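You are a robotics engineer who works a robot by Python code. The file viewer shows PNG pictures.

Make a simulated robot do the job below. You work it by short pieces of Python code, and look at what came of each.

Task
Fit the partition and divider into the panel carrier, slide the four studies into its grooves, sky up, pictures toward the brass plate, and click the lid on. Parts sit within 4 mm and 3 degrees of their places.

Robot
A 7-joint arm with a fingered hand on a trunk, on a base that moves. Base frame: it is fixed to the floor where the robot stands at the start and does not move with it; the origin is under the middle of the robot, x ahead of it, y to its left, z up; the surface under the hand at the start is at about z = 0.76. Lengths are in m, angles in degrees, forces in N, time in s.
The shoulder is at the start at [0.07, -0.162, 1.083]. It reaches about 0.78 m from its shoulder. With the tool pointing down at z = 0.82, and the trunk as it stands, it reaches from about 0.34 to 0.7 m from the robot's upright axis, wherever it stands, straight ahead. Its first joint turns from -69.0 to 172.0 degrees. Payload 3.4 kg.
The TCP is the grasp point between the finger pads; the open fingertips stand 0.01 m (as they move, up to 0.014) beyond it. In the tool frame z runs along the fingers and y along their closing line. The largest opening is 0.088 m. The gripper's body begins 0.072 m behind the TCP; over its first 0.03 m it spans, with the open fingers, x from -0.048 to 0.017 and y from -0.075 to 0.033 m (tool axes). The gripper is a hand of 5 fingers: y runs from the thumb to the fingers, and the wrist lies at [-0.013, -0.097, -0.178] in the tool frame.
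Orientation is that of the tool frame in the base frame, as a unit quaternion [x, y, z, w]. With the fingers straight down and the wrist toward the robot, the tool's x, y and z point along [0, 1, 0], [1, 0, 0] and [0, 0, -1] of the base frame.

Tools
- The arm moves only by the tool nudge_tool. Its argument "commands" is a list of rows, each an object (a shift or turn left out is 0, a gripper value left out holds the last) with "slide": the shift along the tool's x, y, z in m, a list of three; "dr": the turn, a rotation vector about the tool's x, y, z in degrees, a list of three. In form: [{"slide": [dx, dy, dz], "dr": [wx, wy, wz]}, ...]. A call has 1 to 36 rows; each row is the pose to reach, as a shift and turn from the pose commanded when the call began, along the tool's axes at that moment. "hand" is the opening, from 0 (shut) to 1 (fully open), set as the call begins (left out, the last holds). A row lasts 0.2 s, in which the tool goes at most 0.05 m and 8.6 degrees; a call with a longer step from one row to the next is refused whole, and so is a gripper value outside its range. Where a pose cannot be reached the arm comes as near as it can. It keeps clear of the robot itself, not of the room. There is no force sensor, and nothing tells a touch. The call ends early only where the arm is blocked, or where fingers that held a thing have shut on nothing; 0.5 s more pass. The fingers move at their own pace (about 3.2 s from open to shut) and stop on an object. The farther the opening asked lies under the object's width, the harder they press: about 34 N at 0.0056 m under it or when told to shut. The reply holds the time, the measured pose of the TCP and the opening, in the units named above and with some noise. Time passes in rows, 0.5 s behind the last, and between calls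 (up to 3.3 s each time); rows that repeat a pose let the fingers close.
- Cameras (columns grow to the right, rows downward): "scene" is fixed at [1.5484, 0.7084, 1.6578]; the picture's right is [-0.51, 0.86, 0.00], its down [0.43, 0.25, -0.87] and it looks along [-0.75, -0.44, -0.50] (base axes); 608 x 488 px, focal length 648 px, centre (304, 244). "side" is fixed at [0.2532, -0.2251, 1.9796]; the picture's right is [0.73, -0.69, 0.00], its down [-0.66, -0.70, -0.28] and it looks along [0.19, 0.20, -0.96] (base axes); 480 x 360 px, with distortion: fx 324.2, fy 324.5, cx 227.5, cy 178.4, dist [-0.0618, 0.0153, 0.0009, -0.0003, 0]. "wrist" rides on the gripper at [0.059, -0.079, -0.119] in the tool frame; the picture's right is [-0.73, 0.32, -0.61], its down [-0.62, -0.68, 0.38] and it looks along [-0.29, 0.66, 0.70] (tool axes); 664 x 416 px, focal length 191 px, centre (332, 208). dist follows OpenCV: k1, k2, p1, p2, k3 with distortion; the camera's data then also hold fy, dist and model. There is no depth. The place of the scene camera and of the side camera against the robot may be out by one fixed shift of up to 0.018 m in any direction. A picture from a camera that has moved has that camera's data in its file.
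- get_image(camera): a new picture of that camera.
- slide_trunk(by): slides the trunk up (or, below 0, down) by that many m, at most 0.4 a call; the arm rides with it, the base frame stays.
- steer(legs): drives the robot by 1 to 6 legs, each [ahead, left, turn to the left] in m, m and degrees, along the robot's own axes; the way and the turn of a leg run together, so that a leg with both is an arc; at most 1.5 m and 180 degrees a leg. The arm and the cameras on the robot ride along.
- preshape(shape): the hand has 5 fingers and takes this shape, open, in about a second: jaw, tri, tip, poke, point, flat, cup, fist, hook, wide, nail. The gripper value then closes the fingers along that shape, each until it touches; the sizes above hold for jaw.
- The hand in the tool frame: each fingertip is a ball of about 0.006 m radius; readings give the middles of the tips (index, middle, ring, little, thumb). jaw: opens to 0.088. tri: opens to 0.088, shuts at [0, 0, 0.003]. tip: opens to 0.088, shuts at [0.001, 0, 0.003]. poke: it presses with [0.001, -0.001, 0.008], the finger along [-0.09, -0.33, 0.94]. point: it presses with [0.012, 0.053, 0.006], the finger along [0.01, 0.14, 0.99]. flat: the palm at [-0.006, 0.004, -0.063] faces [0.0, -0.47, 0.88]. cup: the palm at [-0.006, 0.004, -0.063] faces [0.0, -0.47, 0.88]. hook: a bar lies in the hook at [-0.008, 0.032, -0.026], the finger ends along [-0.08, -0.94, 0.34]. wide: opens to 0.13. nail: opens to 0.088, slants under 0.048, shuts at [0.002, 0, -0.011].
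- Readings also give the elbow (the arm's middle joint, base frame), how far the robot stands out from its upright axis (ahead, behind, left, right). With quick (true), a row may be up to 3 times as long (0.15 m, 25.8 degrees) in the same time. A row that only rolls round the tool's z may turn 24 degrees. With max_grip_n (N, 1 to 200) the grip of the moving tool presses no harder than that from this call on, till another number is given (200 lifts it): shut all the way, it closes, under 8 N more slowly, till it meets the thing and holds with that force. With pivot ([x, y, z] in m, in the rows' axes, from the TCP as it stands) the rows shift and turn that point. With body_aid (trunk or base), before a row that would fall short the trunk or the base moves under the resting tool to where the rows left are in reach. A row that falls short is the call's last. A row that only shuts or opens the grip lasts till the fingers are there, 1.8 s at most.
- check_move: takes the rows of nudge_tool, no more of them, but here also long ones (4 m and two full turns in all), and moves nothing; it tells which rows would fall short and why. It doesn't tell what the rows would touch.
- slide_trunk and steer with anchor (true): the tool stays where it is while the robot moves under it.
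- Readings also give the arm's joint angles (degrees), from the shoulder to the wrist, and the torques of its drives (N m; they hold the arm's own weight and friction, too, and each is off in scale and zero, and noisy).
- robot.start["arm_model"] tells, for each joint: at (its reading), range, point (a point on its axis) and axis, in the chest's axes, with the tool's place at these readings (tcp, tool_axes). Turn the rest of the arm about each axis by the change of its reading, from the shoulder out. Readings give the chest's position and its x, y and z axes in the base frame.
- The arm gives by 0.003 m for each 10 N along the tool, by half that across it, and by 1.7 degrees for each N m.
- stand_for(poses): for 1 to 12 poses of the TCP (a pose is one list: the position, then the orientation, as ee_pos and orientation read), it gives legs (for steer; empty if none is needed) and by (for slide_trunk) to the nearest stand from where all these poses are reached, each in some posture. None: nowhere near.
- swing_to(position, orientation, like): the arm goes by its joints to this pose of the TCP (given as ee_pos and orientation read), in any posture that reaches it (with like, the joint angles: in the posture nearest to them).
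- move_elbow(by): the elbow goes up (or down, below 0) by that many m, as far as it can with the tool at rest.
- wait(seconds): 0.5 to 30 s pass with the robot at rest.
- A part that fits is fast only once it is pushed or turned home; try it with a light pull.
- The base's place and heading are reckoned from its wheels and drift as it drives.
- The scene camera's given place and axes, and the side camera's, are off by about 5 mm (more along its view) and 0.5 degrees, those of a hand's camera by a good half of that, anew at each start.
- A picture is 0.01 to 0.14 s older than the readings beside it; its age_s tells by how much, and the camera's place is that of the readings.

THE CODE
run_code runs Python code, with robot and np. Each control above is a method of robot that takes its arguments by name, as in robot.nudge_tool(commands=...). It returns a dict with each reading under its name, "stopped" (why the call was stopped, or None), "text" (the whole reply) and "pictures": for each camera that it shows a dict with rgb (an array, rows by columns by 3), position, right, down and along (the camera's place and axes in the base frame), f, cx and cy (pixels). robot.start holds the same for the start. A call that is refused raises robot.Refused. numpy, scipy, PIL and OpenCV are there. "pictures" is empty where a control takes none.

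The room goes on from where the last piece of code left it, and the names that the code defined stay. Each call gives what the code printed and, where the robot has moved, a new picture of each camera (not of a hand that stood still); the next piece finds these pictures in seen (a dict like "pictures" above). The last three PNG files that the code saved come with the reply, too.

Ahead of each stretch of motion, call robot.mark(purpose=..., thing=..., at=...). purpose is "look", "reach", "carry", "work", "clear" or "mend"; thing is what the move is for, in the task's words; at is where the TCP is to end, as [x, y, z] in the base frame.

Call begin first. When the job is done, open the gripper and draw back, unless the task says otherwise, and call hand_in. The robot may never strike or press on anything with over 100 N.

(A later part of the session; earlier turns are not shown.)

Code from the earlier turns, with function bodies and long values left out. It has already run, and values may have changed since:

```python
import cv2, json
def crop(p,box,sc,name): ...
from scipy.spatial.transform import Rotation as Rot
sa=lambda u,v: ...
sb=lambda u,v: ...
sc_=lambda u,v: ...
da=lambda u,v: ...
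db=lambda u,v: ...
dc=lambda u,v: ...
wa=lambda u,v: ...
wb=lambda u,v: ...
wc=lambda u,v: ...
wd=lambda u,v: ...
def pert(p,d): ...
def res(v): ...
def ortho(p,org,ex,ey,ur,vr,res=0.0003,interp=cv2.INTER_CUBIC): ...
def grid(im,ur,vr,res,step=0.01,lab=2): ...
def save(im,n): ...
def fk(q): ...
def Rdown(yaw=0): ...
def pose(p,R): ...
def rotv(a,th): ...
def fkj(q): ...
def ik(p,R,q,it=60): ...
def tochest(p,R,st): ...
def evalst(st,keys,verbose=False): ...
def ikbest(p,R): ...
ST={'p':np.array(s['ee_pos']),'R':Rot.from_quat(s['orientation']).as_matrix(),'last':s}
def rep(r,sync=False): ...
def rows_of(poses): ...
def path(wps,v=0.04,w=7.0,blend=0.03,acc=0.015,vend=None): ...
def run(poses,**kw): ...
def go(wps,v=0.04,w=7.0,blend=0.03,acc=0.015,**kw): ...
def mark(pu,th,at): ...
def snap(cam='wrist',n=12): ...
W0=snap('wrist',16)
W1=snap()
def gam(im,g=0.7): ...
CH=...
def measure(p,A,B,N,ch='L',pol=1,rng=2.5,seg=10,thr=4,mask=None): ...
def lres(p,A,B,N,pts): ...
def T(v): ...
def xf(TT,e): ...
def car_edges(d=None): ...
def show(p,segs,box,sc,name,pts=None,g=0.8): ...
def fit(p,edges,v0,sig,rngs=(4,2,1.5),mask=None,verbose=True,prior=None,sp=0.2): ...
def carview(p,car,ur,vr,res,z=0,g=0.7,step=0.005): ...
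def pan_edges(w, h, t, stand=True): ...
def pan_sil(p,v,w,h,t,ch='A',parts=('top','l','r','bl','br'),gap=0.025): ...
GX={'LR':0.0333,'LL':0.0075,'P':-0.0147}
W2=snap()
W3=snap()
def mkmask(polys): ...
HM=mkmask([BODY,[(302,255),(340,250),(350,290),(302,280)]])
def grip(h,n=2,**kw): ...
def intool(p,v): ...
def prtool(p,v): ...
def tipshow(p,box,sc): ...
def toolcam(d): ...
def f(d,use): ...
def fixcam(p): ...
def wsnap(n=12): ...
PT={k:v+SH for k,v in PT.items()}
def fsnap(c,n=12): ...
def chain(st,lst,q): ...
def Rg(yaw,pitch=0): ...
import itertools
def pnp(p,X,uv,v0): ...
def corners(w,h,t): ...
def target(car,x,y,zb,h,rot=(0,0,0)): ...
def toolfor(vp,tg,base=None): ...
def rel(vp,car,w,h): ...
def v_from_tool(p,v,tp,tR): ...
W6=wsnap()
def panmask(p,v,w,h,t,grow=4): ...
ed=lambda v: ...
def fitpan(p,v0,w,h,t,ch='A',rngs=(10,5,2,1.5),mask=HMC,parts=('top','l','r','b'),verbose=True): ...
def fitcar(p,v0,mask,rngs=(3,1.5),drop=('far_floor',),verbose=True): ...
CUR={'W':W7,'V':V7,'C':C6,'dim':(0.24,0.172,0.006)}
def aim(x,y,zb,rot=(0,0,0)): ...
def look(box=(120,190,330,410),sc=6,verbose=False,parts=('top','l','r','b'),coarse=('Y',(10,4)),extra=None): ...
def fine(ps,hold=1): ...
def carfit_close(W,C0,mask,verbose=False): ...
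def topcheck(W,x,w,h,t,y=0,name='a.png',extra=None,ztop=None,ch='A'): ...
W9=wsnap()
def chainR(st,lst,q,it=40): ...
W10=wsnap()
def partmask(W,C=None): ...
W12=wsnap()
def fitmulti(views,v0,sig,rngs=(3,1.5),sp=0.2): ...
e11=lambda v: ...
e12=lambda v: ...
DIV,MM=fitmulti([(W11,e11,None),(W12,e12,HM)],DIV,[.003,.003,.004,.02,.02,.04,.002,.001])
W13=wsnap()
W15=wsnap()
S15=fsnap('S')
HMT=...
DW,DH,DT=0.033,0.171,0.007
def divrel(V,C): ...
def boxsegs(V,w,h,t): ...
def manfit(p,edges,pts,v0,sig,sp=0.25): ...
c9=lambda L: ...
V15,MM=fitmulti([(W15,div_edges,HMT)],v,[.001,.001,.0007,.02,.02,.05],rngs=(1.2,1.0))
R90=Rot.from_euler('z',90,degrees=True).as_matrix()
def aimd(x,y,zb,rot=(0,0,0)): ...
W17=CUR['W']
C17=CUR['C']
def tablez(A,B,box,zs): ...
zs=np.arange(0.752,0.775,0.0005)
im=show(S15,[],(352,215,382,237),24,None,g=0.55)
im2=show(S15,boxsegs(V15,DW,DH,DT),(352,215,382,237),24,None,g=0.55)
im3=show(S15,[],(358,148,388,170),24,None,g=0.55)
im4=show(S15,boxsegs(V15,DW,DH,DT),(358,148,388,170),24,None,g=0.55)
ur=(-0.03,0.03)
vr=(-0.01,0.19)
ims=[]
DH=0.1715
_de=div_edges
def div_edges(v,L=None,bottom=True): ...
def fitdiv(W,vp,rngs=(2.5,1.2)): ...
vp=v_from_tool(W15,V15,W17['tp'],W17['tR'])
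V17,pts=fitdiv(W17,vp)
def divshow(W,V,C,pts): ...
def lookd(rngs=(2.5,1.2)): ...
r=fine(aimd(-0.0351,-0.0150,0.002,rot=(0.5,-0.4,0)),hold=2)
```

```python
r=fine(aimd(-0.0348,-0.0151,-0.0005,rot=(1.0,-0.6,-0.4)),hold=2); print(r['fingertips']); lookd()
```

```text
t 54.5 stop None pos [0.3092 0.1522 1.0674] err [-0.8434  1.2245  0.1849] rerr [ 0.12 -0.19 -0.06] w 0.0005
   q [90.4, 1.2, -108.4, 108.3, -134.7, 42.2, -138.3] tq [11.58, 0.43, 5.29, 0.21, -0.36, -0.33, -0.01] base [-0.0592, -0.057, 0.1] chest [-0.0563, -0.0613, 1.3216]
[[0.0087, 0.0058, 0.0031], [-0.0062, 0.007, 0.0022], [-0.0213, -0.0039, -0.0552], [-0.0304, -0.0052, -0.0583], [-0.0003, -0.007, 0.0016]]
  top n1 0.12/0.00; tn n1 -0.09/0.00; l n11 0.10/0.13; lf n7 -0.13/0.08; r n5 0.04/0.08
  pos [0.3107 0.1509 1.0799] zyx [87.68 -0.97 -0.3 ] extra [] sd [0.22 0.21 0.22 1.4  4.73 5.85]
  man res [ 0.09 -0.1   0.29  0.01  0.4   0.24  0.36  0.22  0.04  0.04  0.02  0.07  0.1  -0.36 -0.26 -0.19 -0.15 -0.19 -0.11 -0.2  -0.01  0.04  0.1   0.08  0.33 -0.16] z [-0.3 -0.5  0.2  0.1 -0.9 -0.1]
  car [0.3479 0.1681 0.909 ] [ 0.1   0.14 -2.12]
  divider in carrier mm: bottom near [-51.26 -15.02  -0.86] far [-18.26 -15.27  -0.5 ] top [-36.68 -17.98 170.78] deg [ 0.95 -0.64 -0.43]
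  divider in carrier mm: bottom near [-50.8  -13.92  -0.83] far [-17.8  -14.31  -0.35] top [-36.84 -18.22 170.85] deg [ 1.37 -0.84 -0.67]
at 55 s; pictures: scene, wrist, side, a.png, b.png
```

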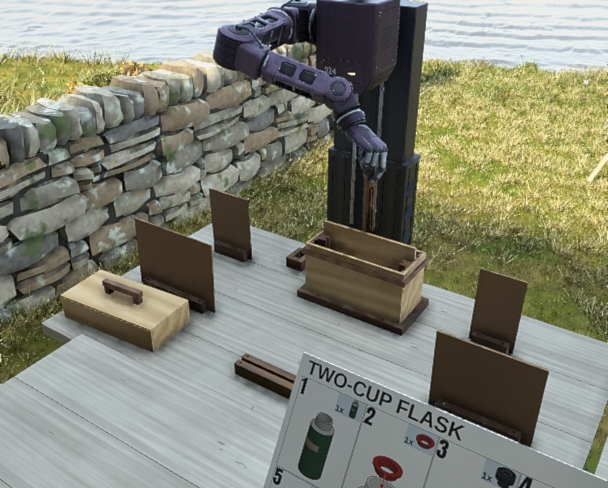

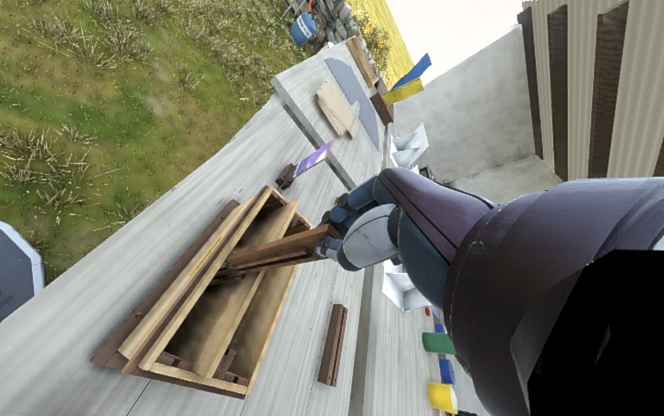

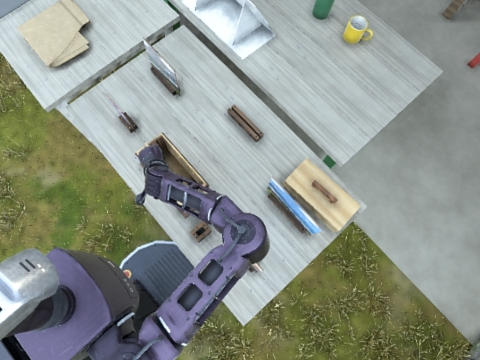

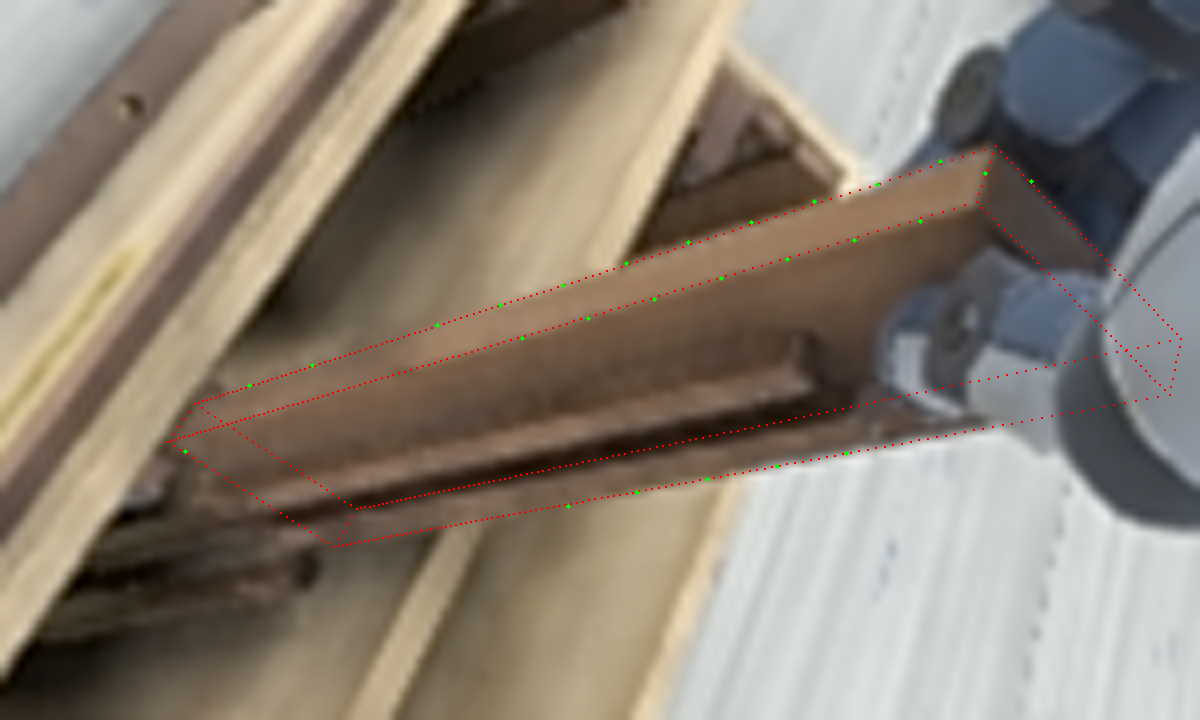

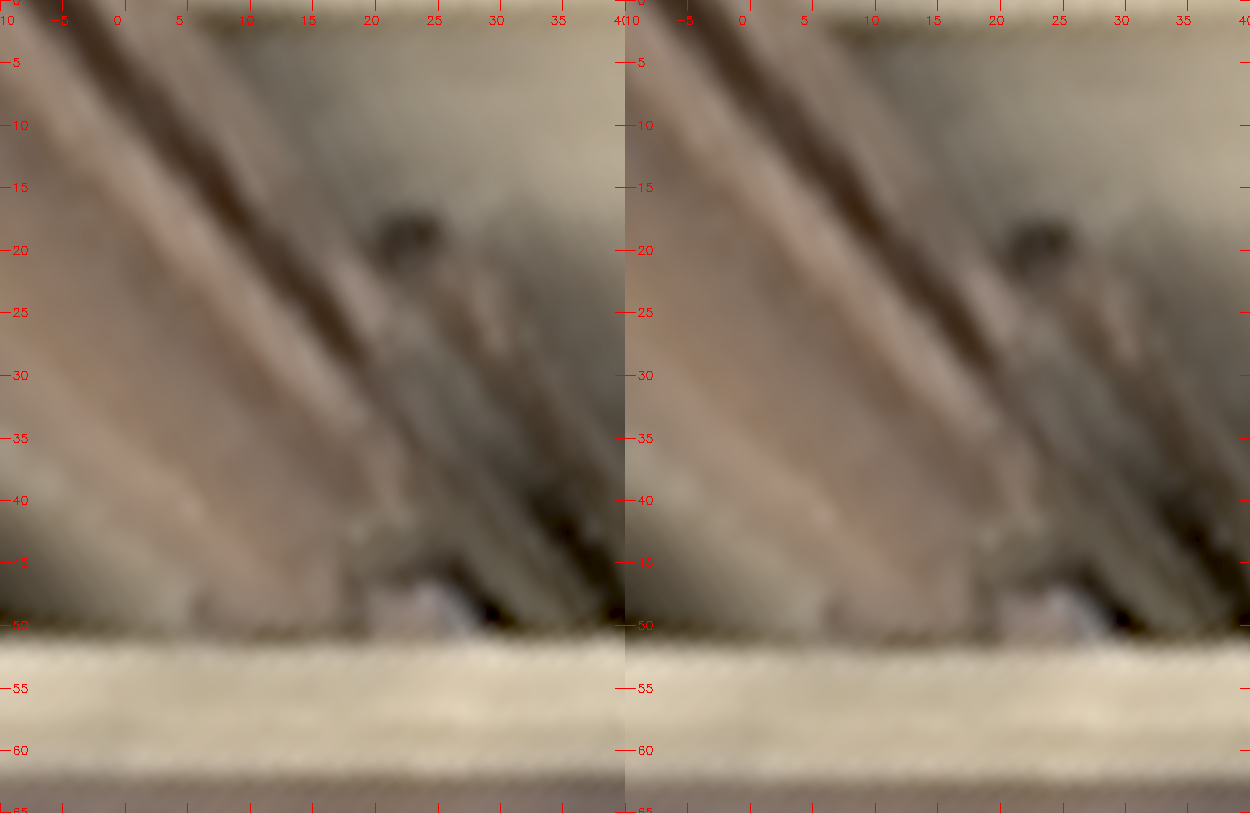

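```python
def shift(*ds):
    R=T(CUR['C'])[1]; return [(ST['p']+R@np.array(d)/1000,ST['R']) for d in ds]
r=run(shift((0,-1.4,0),(0,-1.4,-0.3),(0,-1.5,-1.8),(0,-1.6,-3.8),(0,-1.6,-6))); print(r['fingertips']); lookd()
```

```text
t 56.0 stop None pos [0.3097 0.1499 1.0608] err [-0.2843  0.5234 -0.4151] rerr [ 0.01 -0.07 -0.07] w 0.0011
   q [89.5, 1.5, -108.8, 108.3, -135.8, 42.2, -138.2] tq [10.95, 0.18, 5.41, 0.49, -0.4, -0.24, 0.05] base [-0.0592, -0.057, 0.1] chest [-0.0564, -0.0612, 1.3216]
[[0.0087, 0.0058, 0.0031], [-0.0062, 0.007, 0.0022], [-0.0213, -0.0039, -0.0552], [-0.0304, -0.0052, -0.0583], [-0.0003, -0.007, 0.0016]]
  top n1 0.15/0.00; tn n1 -0.10/0.00; l n10 0.16/0.10; lf n7 -0.16/0.14; r n5 0.03/0.17
  pos [0.3105 0.1489 1.0736] zyx [87.49 -1.15 -0.64] extra [] sd [0.22 0.21 0.23 1.73 4.76 6.02]
  man res [ 0.21 -0.1   0.13  0.05  0.1   0.21  0.27  0.01 -0.05 -0.06  0.12  0.11 -0.38 -0.2  -0.07 -0.06 -0.07  0.16 -0.    0.09 -0.01 -0.06 -0.04  0.24  0.17] z [-1.1 -0.3  0.3 -0.2  3.3  0.3]
  car [0.3481 0.1678 0.9085] [ 0.07  0.09 -2.05]
  divider in carrier mm: bottom near [-51.02 -15.76  -6.66] far [-18.02 -16.17  -6.21] top [-36.86 -19.92 165.  ] deg [ 1.33 -0.77 -0.71]
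  divider in carrier mm: bottom near [-54.57 -20.45  -6.36] far [-21.57 -20.18  -6.48] top [-37.41 -20.07 165.08] deg [-0.08  0.22  0.48]
at 56 s; pictures: scene, wrist, side, a.png, b.png
```

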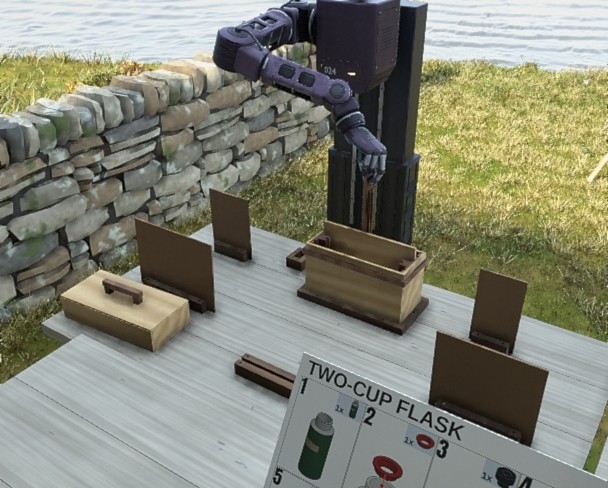

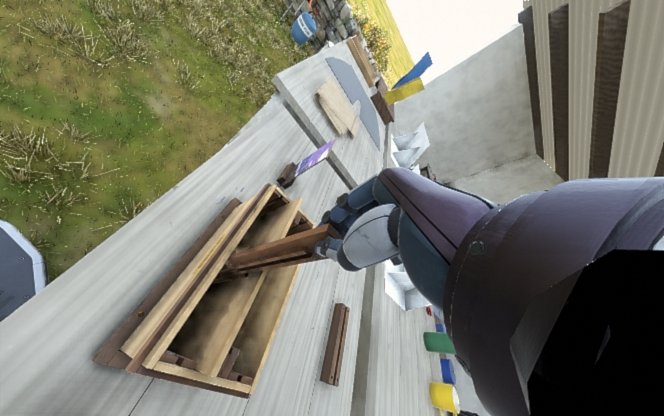

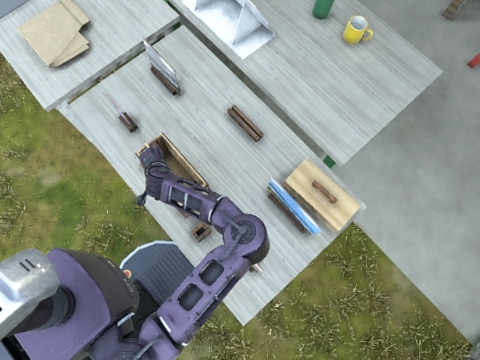

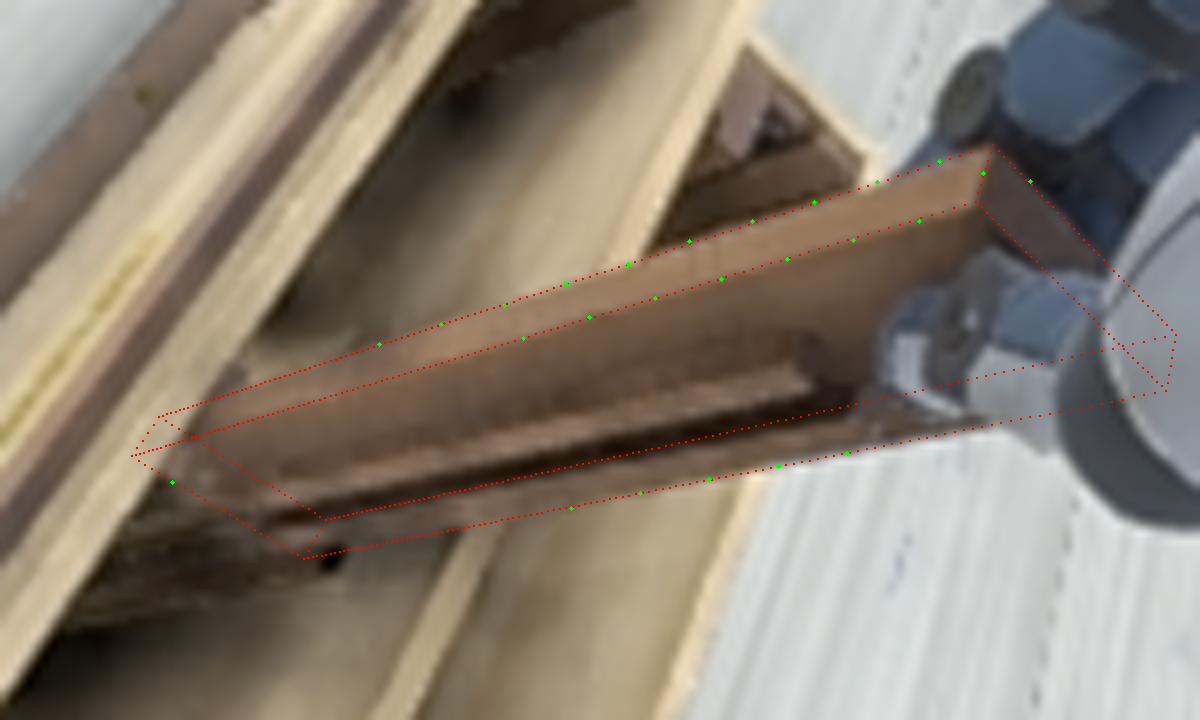

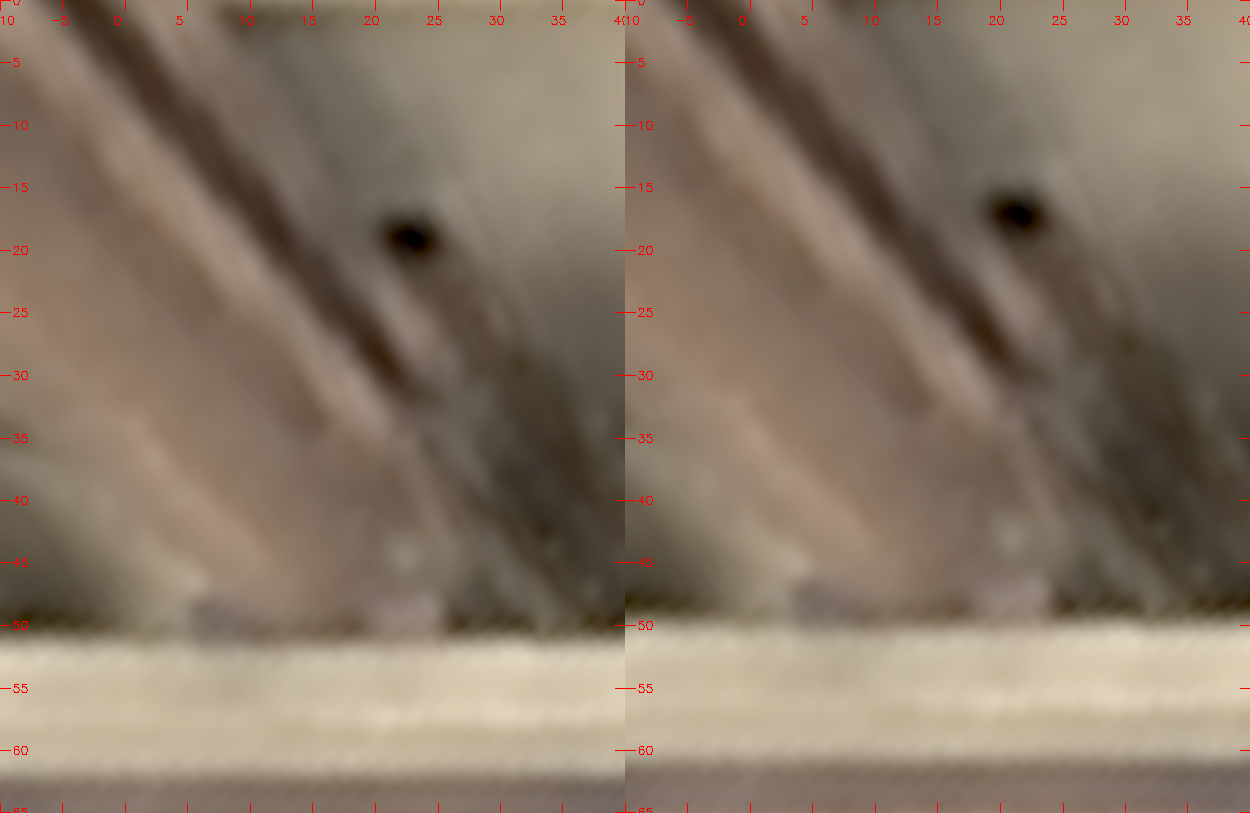

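```python
t,R=target(CUR['C'],-0.0346,-0.0153,-0.0064,DH,(1.55,-0.77,-0.5)); CUR['V']=np.r_[t,Rot.from_matrix(R@R90).as_rotvec()]; divrel(CUR['V'],CUR['C'])
mark('carry','divider',aimd(-0.0348,-0.0152,-0.1415)[0])
r=go([aimd(-0.0347,-0.0152,-0.02),aimd(-0.0347,-0.0152,-0.05)],v=0.01,acc=0.003,blend=0.006)
W18=wsnap(); vp=v_from_tool(CUR['W'],CUR['V'],W18['tp'],W18['tR']); divrel(vp,CUR['C'])
show(W18,boxsegs(vp,DW,DH,DT),(205,205,355,295),8,'a.png');
```

```text
divider in carrier mm: bottom near [-51.1  -15.15  -6.62] far [-18.1  -15.45  -6.18] top [-36.92 -19.93 165.02] deg [ 1.55 -0.77 -0.5 ]
t 58.1 stop None pos [0.3126 0.1541 1.0178] err [0.4012 0.4097 0.0981] rerr [ 0.14 -0.04 -0.12] w 0.0009
   q [84.8, -0.7, -112.2, 102.4, -137.6, 39.3, -140.1] tq [11.07, -1.15, 5.1, 0.36, -0.27, -0.35, -0.06] base [-0.0592, -0.057, 0.1] chest [-0.0564, -0.0613, 1.3216]
  divider in carrier mm: bottom near [-50.98 -15.13 -49.52] far [-17.98 -15.14 -49.56] top [-34.28 -15.31 121.96] deg [ 0.06  0.07 -0.01]
at 58 s; pictures: scene, wrist, side, a.png
```

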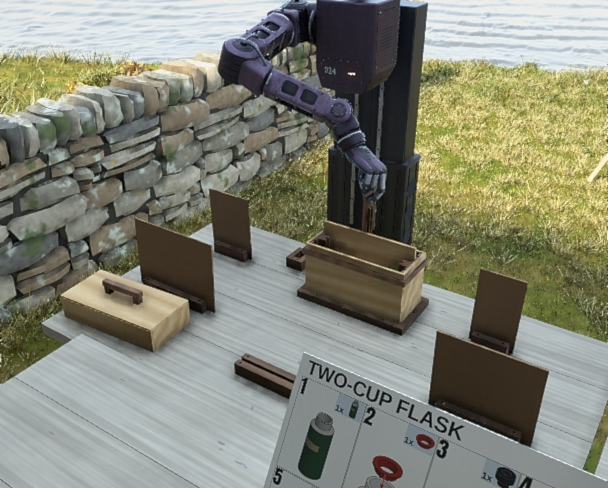

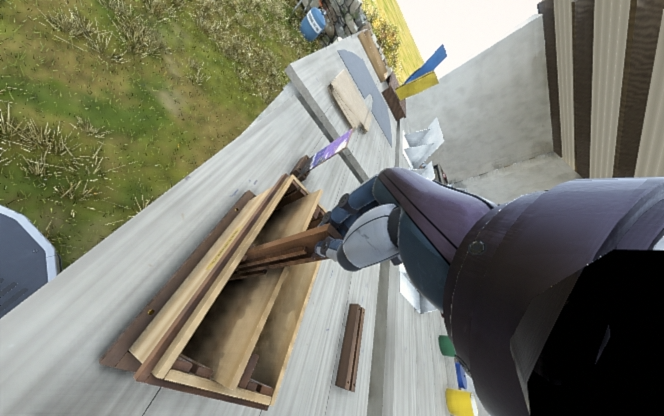

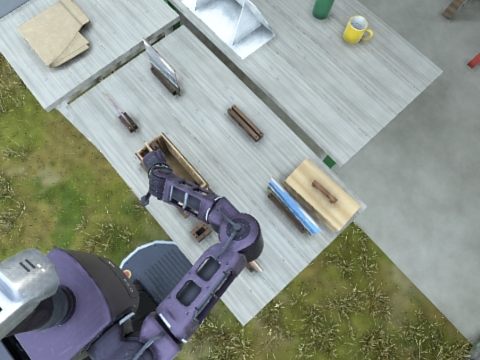

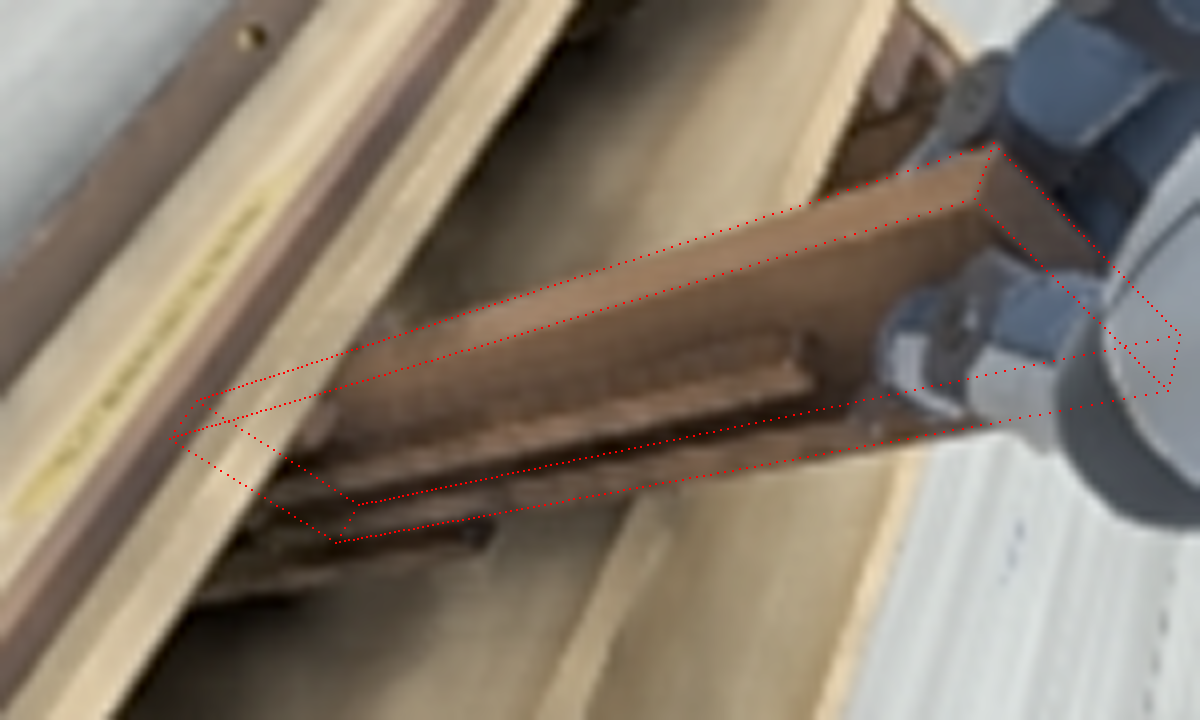

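```python
r=go([aimd(-0.0349,-0.0152,-0.1435)],v=0.016,acc=0.003)
W19=wsnap(); vp=v_from_tool(CUR['W'],CUR['V'],W19['tp'],W19['tR']); divrel(vp,CUR['C'])
show(W19,boxsegs(vp,DW,DH,DT),(225,175,395,325),7,'a.png'); S19=fsnap('S'); crop(gam(S19['rgb']),(320,180,430,270),10,'b.png')
```

```text
t 61.6 stop stopped in row 13: the arm was blocked; the commanded pose is now the measured one pos [0.3125 0.1622 0.9173] err [-1.0534  5.3297 36.7379] rerr [ 1.1  -0.97  0.37] w 0.0009
   q [63.6, -1.2, -108.5, 86.8, -144.0, 36.9, -156.7] tq [9.86, -1.93, 4.42, 0.78, -0.37, -0.18, 0.01] base [-0.0592, -0.057, 0.1] chest [-0.058, -0.0609, 1.3229]
t: 61.6
ee_pos: [0.3125, 0.1622, 0.9173]
orientation: [0.035, 0.994, 0.024, 0.105]
width: 0.0009
shape: tri
fingertips: [[0.0066, 0.0007, 0.0012], [-0.0071, 0.0016, 0.0014], [-0.0213, -0.0039, -0.0552], [-0.0304, -0.0052, -0.0583], [-0.001, -0.0123, 0.0032]]
joint angles: [63.6, -1.2, -108.5, 86.8, -144.0, 36.9, -156.7]
joint torques: [9.86, -1.93, 4.42, 0.78, -0.37, -0.18, 0.01]
elbow: [0.2852, -0.189, 1.1786]
joints allow a turn about the tool's z of: [20.0, -20.0]
trunk travel left (down, up): [-0.809, 0.131]
robot x, y, heading: [-0.0592, -0.057, 0.1]
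stands out: [0.415, 0.261, 0.261, 0.261]
chest position: [-0.058, -0.0609, 1.3229]
chest axes: [[1.0, -0.0003, 0.0003], [0.0003, 1.0, 0.0012], [-0.0003, -0.0012, 1.0]]
stopped in row 13: the arm was blocked; the commanded pose is now the measured one
  divider in carrier mm: bottom near [ -50.18   -9.04 -150.64] far [ -17.18   -8.5  -150.62] top [-33.8   -7.63  20.87] deg [-0.38 -0.04  0.93]
at 62 s; pictures: scene, wrist, side, a.png, b.png
```

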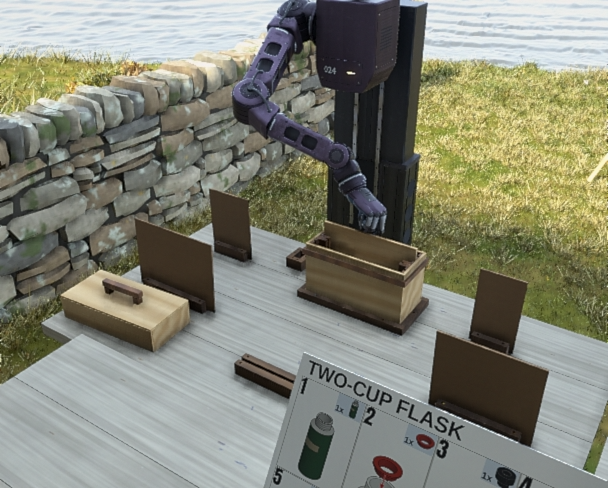

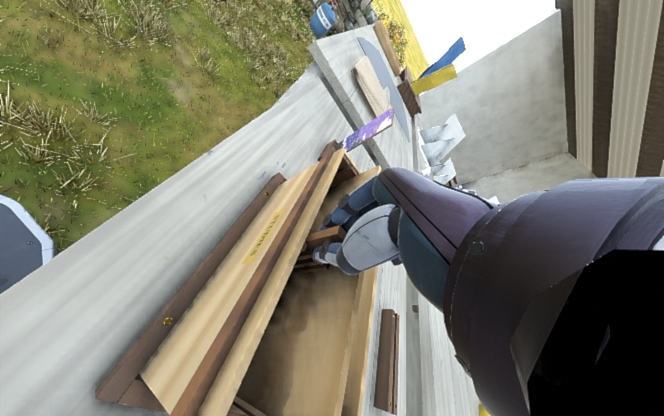

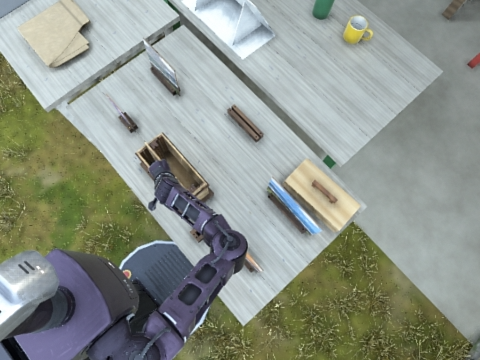

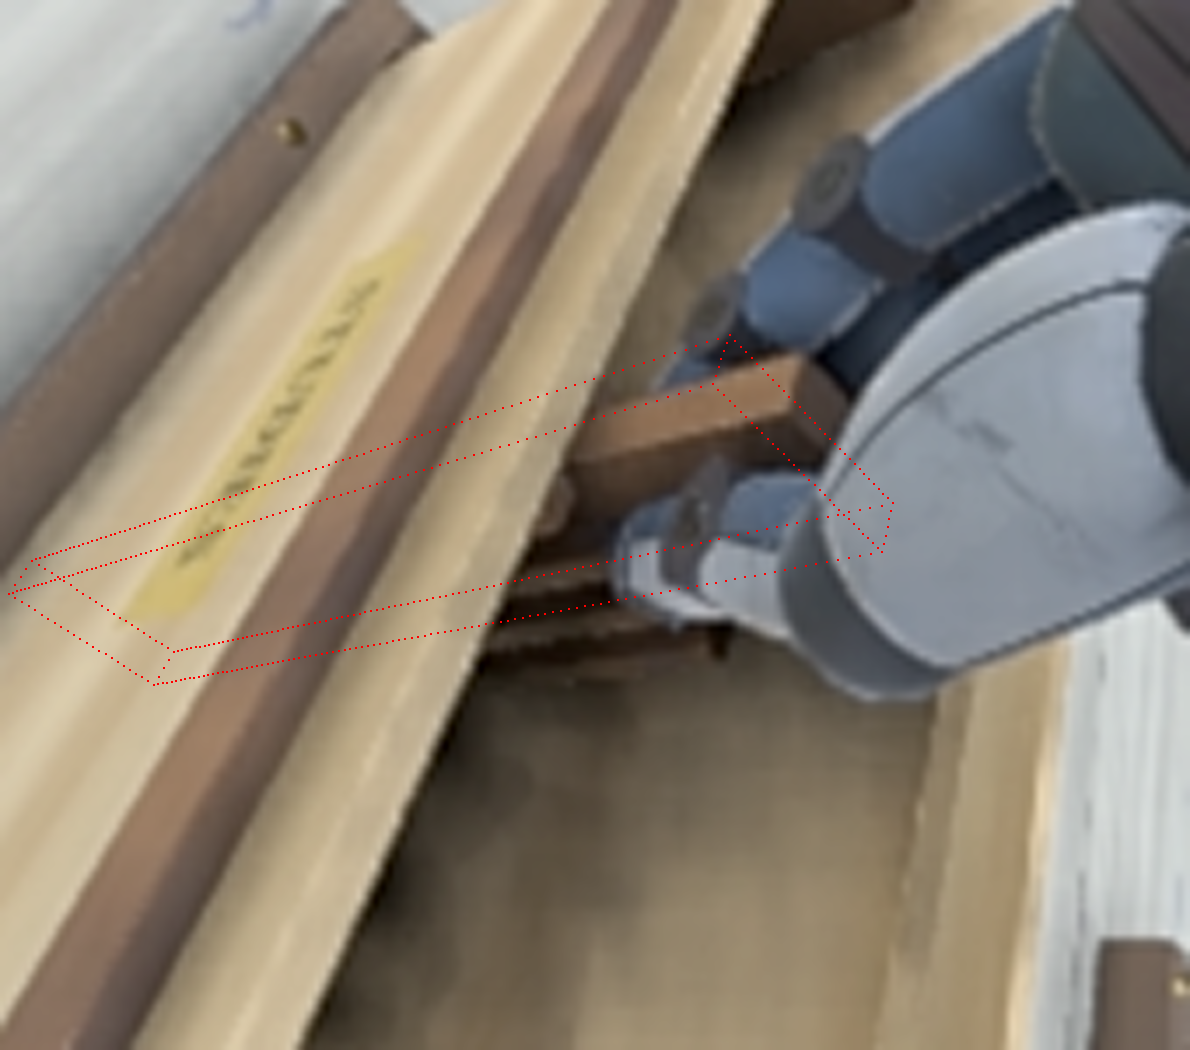

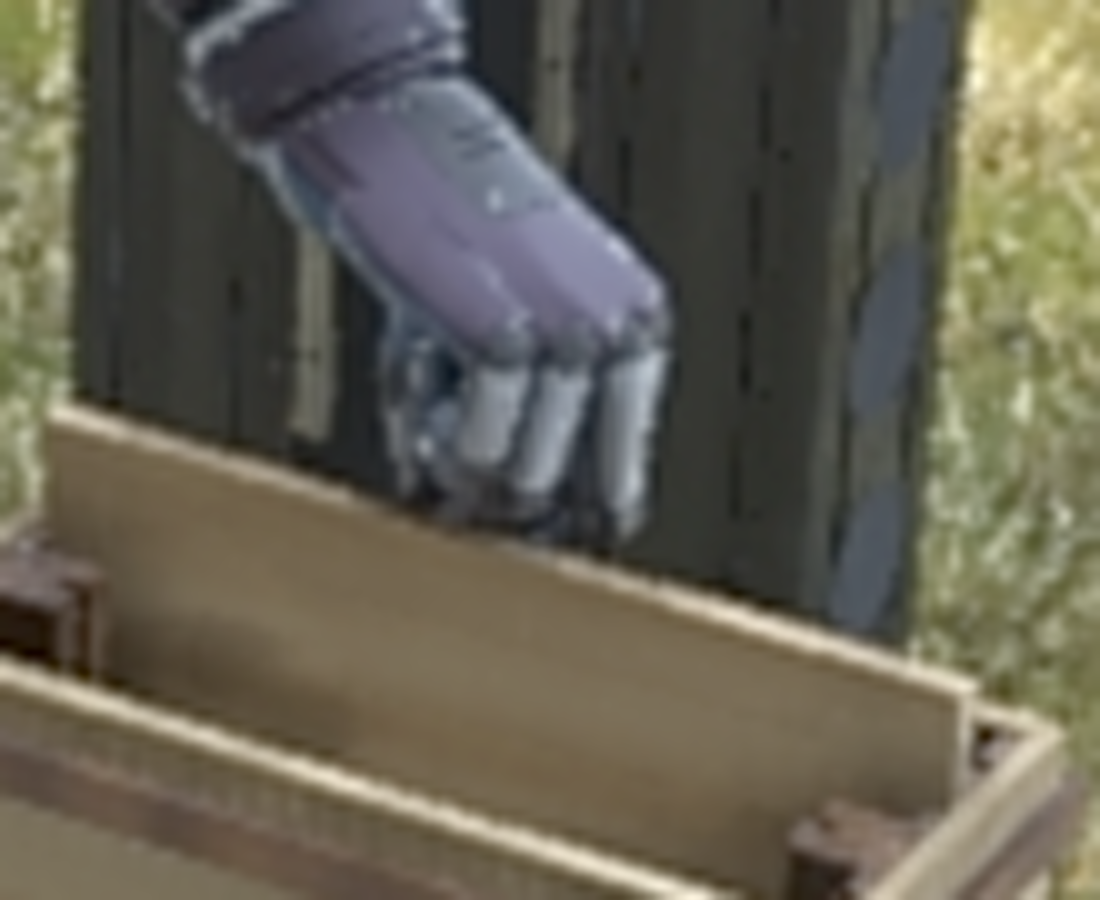

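```python
def aim(x,y,zb,rot=(0,0,0)): return toolfor(CUR['V'],target(CUR['C'],x,y,zb,CUR['dim'][1],rot),base=CUR['W']['cmd'])
def aimd(x,y,zb,rot=(0,0,0)):
    t,R=target(CUR['C'],x,y,zb,DH,rot); return toolfor(CUR['V'],(t,R@R90),base=CUR['W']['cmd'])
ZMIN=[0.915]
def run(poses,**kw):
    assert min(p[2] for p,R in poses)>=ZMIN[0], 'too low'
    r=robot.nudge_tool(commands=rows_of(poses),**kw)
    ST['p'],ST['R']=np.array(poses[-1][0]),poses[-1][1]
    return rep(r)
mark('clear','divider',[0.325,0.10,1.0])
r=run([(ST['p'],ST['R'])]+path([(ST['p']+[0,-0.004,0.055],None),([0.335,0.10,1.0],Rg(45))],v=0.03,acc=0.01,blend=0.02),hand=0.35)
W20=wsnap()
C20,M,E=fitcar(W20,CUR['C'],partmask(W20)|HM,rngs=(4,2,1.5))
t,R=target(C20,-0.0348,-0.0152,-0.1415,DH); vd=np.r_[t,Rot.from_matrix(R@R90).as_rotvec()]
vpp=np.r_[target(C20,GX['P'],0,0,0.0304)[0],C20[3:]]
show(W20,boxsegs(vd,DW,0.03,DT)+boxsegs(vpp,0.24,0.0304,0.006),(170,90,360,340),5,'a.png'); crop(gam(W20['rgb']),(170,90,360,340),5,'b.png')
qn=np.radians(ST['last']['joint angles'])
for st in [(-0.057,-0.061,0,0.24),(-0.11,-0.061,0,0.24),(-0.11,0.05,0,0.24),(-0.12,0.13,0,0.24),(-0.12,0.13,0,0.1),(-0.15,0.2,0,0.24)]:
    print(st,chainR(st,[([0.34,-0.232,0.97],Rg(-2)),([0.34,-0.232,0.935],Rg(-2)),([0.34,-0.232,1.05],Rg(-2)),([0.316,0.223,1.1],Rg(6)),([0.316,0.223,0.94],Rg(6))],qn,80)[0])
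```

```text
t 65.3 stop None pos [0.3361 0.0981 0.9989] err [ 1.1 -1.9 -1.1] rerr [ 0.07  0.47 -0.18] w 0.032
   q [65.1, 8.6, -94.2, 106.7, -146.9, 69.1, -119.7] tq [11.3, -1.31, 4.87, 2.25, -0.32, -0.26, -0.01] base [-0.0592, -0.057, 0.1] chest [-0.0564, -0.0622, 1.323]
  far_in n10 0.07/0.12; near_in1 n8 -0.02/0.09; near_in2 n8 -0.03/0.09; l_in n3 0.13/0.07; r_in n4 -0.37/0.08; far_out n11 -0.15/0.08; l_out n4 -0.02/0.10; r_out n6 0.50/0.33
  pos [0.3496 0.1684 0.9086] rot [ 0.07  0.15 -2.11] extra [] sd [0.09 0.1  0.18] [0.09 0.08 0.05] []
(-0.057, -0.061, 0, 0.24) [0, -29, 3, -77, -79]
(-0.11, -0.061, 0, 0.24) [7, 2, 14, -60, -80]
(-0.11, 0.05, 0, 0.24) [14, 11, 21, 10, 10]
(-0.12, 0.13, 0, 0.24) [27, 23, 33, 18, 13]
(-0.12, 0.13, 0, 0.1) [28, 32, 15, 22, 17]
(-0.15, 0.2, 0, 0.24) [20, 23, 13, 19, 14]
at 65 s; pictures: scene, wrist, side, a.png, b.png
```

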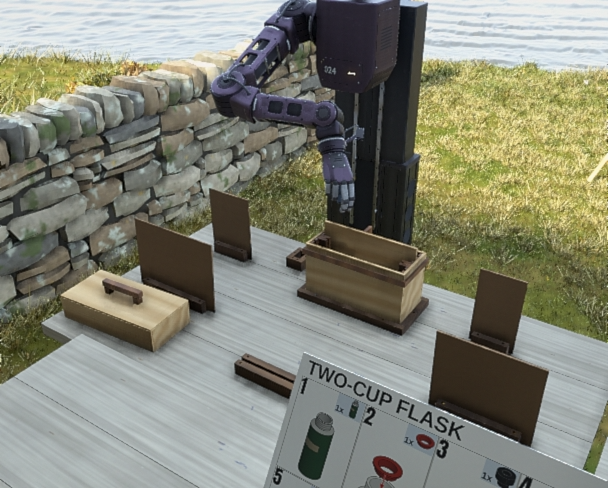

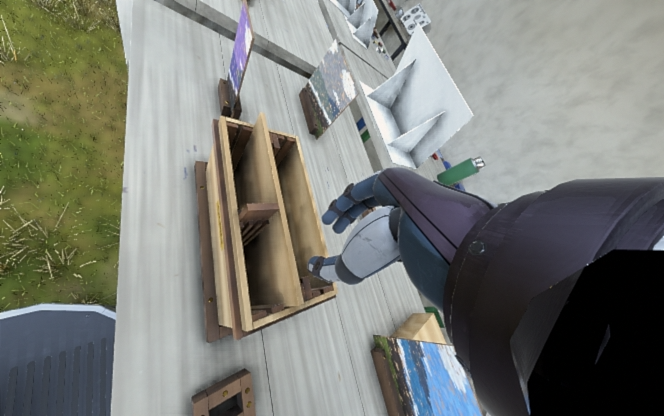

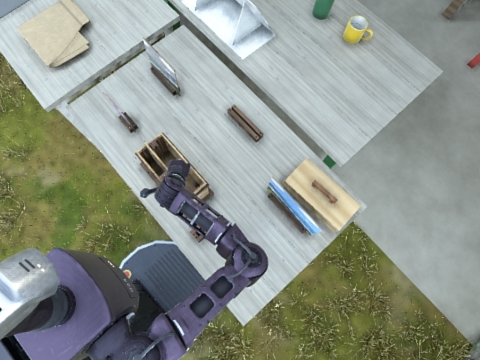

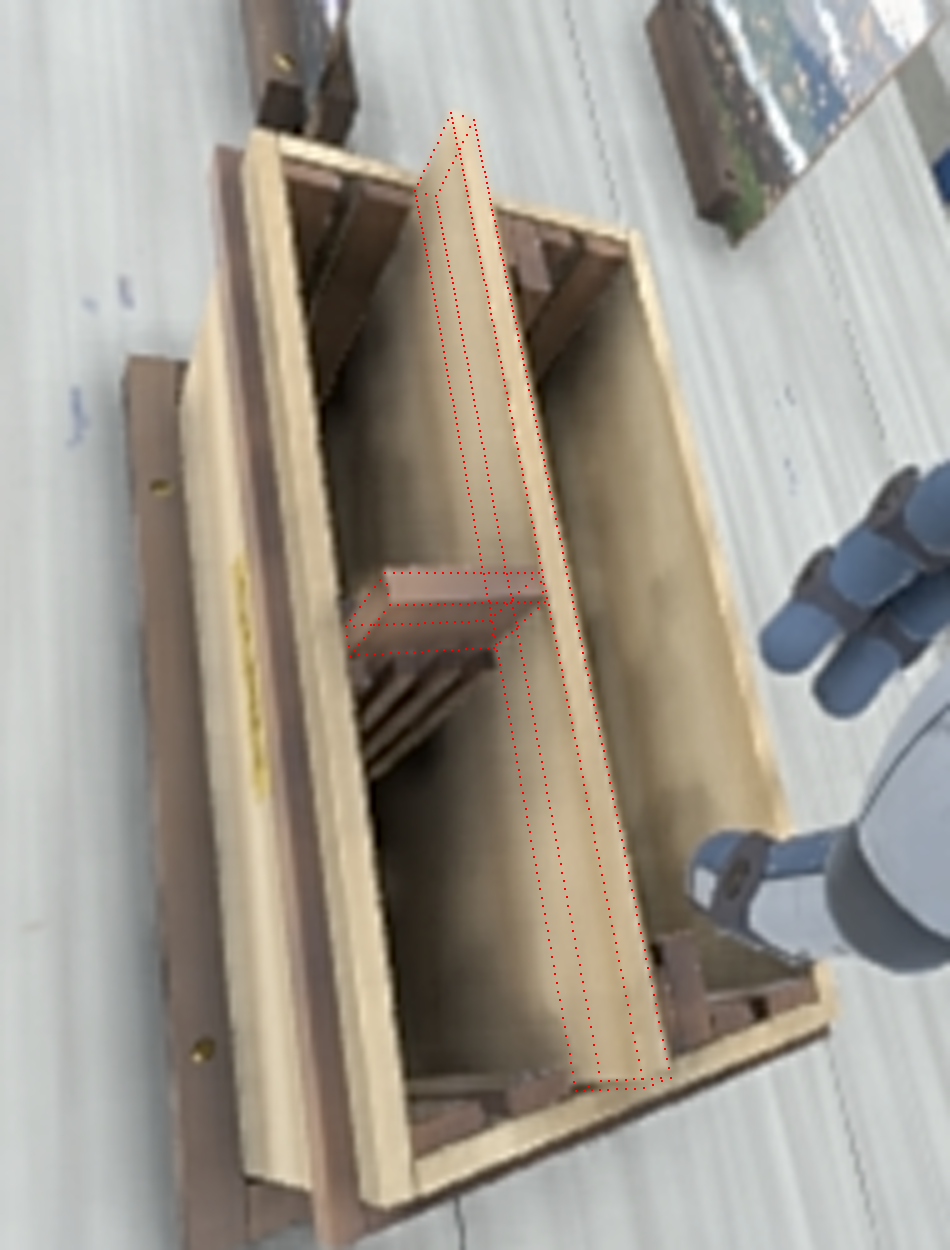

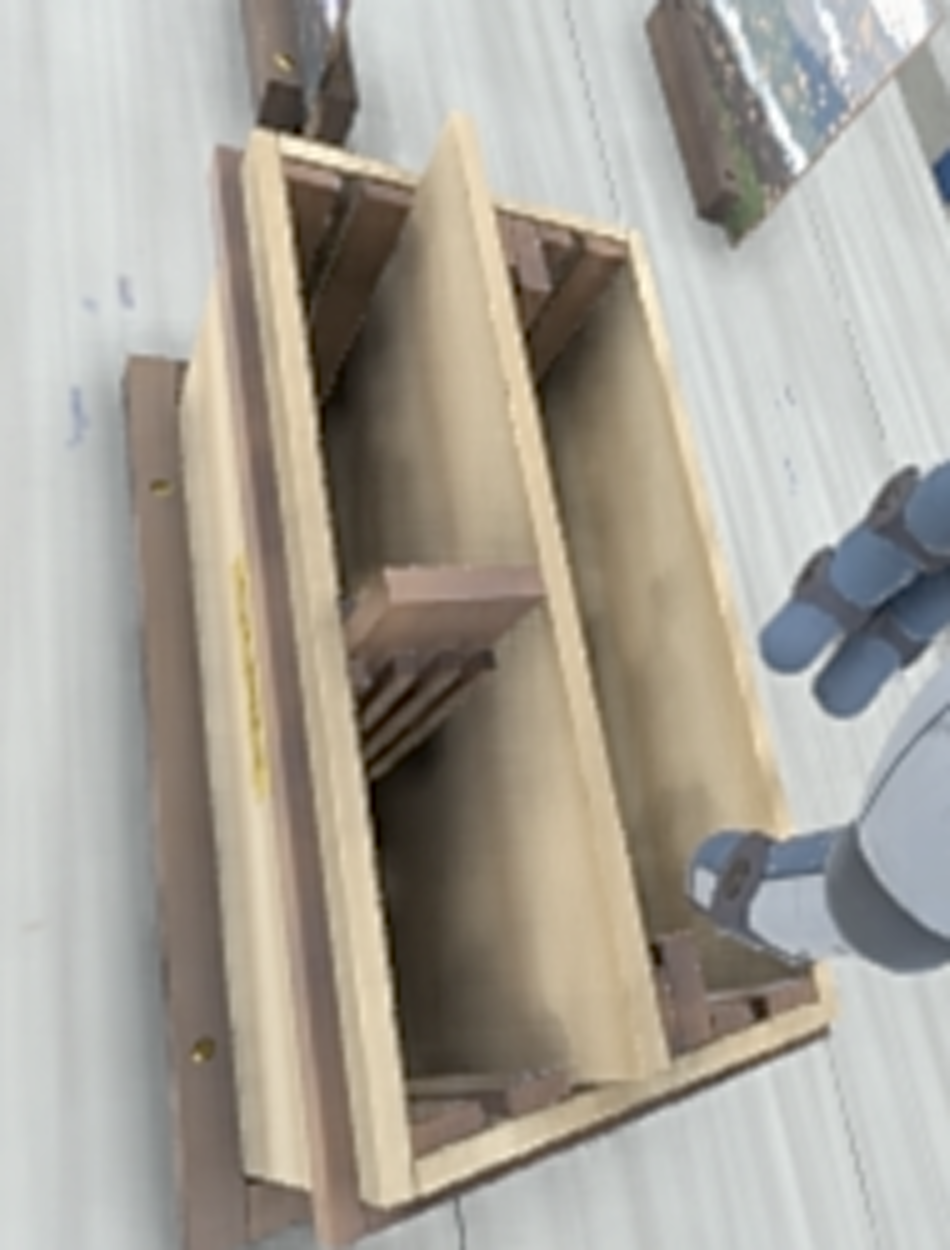

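```python
CUR['C']=np.r_[C20[:3],0,0,C20[5]]
save(carview(W20,C20,(-0.02,0.135),(0.0,0.065),0.00012,-0.0023),'a.png')
Rh=Rot.from_euler('zy',[8,-5],degrees=True).as_matrix()@Rg(-2)
lst=[([0.36,0.487,0.935],Rg(-2)),([0.36,0.487,1.05],Rg(-2)),([0.312,0.098,1.12],Rh),([0.312,0.098,0.94],Rh),([0.613,0.537,0.935],Rg(-2)),([0.613,0.537,1.0],Rg(-2)),([0.357,0.167,1.12],Rh),([0.357,0.167,0.935],Rh)]
res_=[]
for st in itertools.product((-0.03,-0.06,-0.09,-0.12),(0.38,0.44,0.50,0.56),(0,),(0.0,0.08,0.16,0.24)):
    ms,qs=chainR(st,lst,qn,40); res_.append((min(ms),st,ms))
res_.sort(reverse=True)
for x in res_[:8]: print(x)
print([x for x in res_ if x[1][3]==0.24][:3])
for q in chainR(res_[0][1],lst,qn,60)[1]: print(q)
STU={}
for k,w in (('SL',0.1),('LL',0.2),('SR',0.13),('LR',0.24)):
    STU[k]=np.r_[(PT[k+'_tr']+PT[k+'_tl'])[:2]/2,0.943,0,0,np.radians(-2.1)]
views=[(W,(lambda W:lambda v:pan_sil(W,v,v[6],0.15,0.003,parts=('top','l','r')))(W),None) for W in (W0,W6,W10)]
for k,w in (('SL',0.1),('LL',0.2)):
    v,MM=fitmulti(views if k=='SL' else [views[0],views[2]],np.r_[STU[k],w],[.004,.004,.004,.003,.05,.02,.003],rngs=(5,2,1.5),sp=0.4); STU[k]=v[:6]
show(W6,boxsegs(STU['SL'],0.1,0.18,0.003)+boxsegs(STU['LL'],0.2,0.18,0.003),(50,20,290,200),5,'b.png');
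```

```text
(4, (-0.03, 0.44, 0, 0.16), [9, 15, 7, 13, 15, 17, 4, 4])
(4, (-0.06, 0.44, 0, 0.08), [16, 20, 4, 11, 10, 11, 5, 10])
(3, (-0.06, 0.5, 0, 0.16), [9, 12, 3, 28, 21, 24, 17, 18])
(3, (-0.06, 0.5, 0, 0.08), [13, 14, 3, 17, 23, 22, 5, 18])
(3, (-0.09, 0.5, 0, 0.08), [15, 19, 3, 12, 14, 15, 8, 24])
(1, (-0.03, 0.5, 0, 0.16), [7, 6, 1, 24, 27, 25, 12, 13])
(1, (-0.03, 0.44, 0, 0.08), [15, 16, 12, 7, 17, 17, 1, 4])
(0, (-0.03, 0.5, 0, 0.08), [7, 8, 0, 18, 23, 22, 3, 13])
[(-41, (-0.09, 0.5, 0, 0.24), [11, 13, 8, 11, -41, -18, 23, 13]), (-42, (-0.03, 0.5, 0, 0.24), [4, 9, 6, -42, 21, 26, 12, 0]), (-61, (-0.09, 0.44, 0, 0.24), [12, 15, 16, 4, -61, -44, 15, 6])]
[ 105.   -3. -134.  123. -133.   72.  -36.]
[ 127.    1. -126.  129. -114.   63.  -44.]
[  69.  112.  -64.  137.  -98.   50. -153.]
[  82.  102. -117.  131. -151.   31. -125.]
[  81.   -8. -107.   42. -120.   54. -110.]
[  91.   -6. -110.   50. -112.   58. -109.]
[  99.   92.  -87.  140. -110.   68. -134.]
[  47.   86.  -81.  133. -159.   45. -109.]
  top n10 -0.04/0.01; l n7 0.30/0.13; r n7 -0.32/0.18
  top n10 0.20/0.06; l n9 -0.45/0.27; r n6 0.41/0.14
  top n4 -0.81/0.13; l n8 0.53/0.40; r n6 -0.54/0.61
  pos [0.3537 0.4816 0.9493] zyx [-2.33 -1.72 -0.01] extra [0.0996] sd [0.55 1.21 1.11 2.96 2.61 4.18 1.2 ]
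  top n12 0.00/0.74; l n6 0.05/0.53; r n5 0.29/0.46
  top n6 0.15/0.96; l n5 0.18/0.29; r n5 -0.11/0.40
  pos [0.6036 0.5359 0.9456] zyx [-3.88  0.39  0.07] extra [0.2037] sd [1.39 1.43 1.12 2.87 9.22 7.19 1.67]
at 65 s; pictures: a.png, b.png
```

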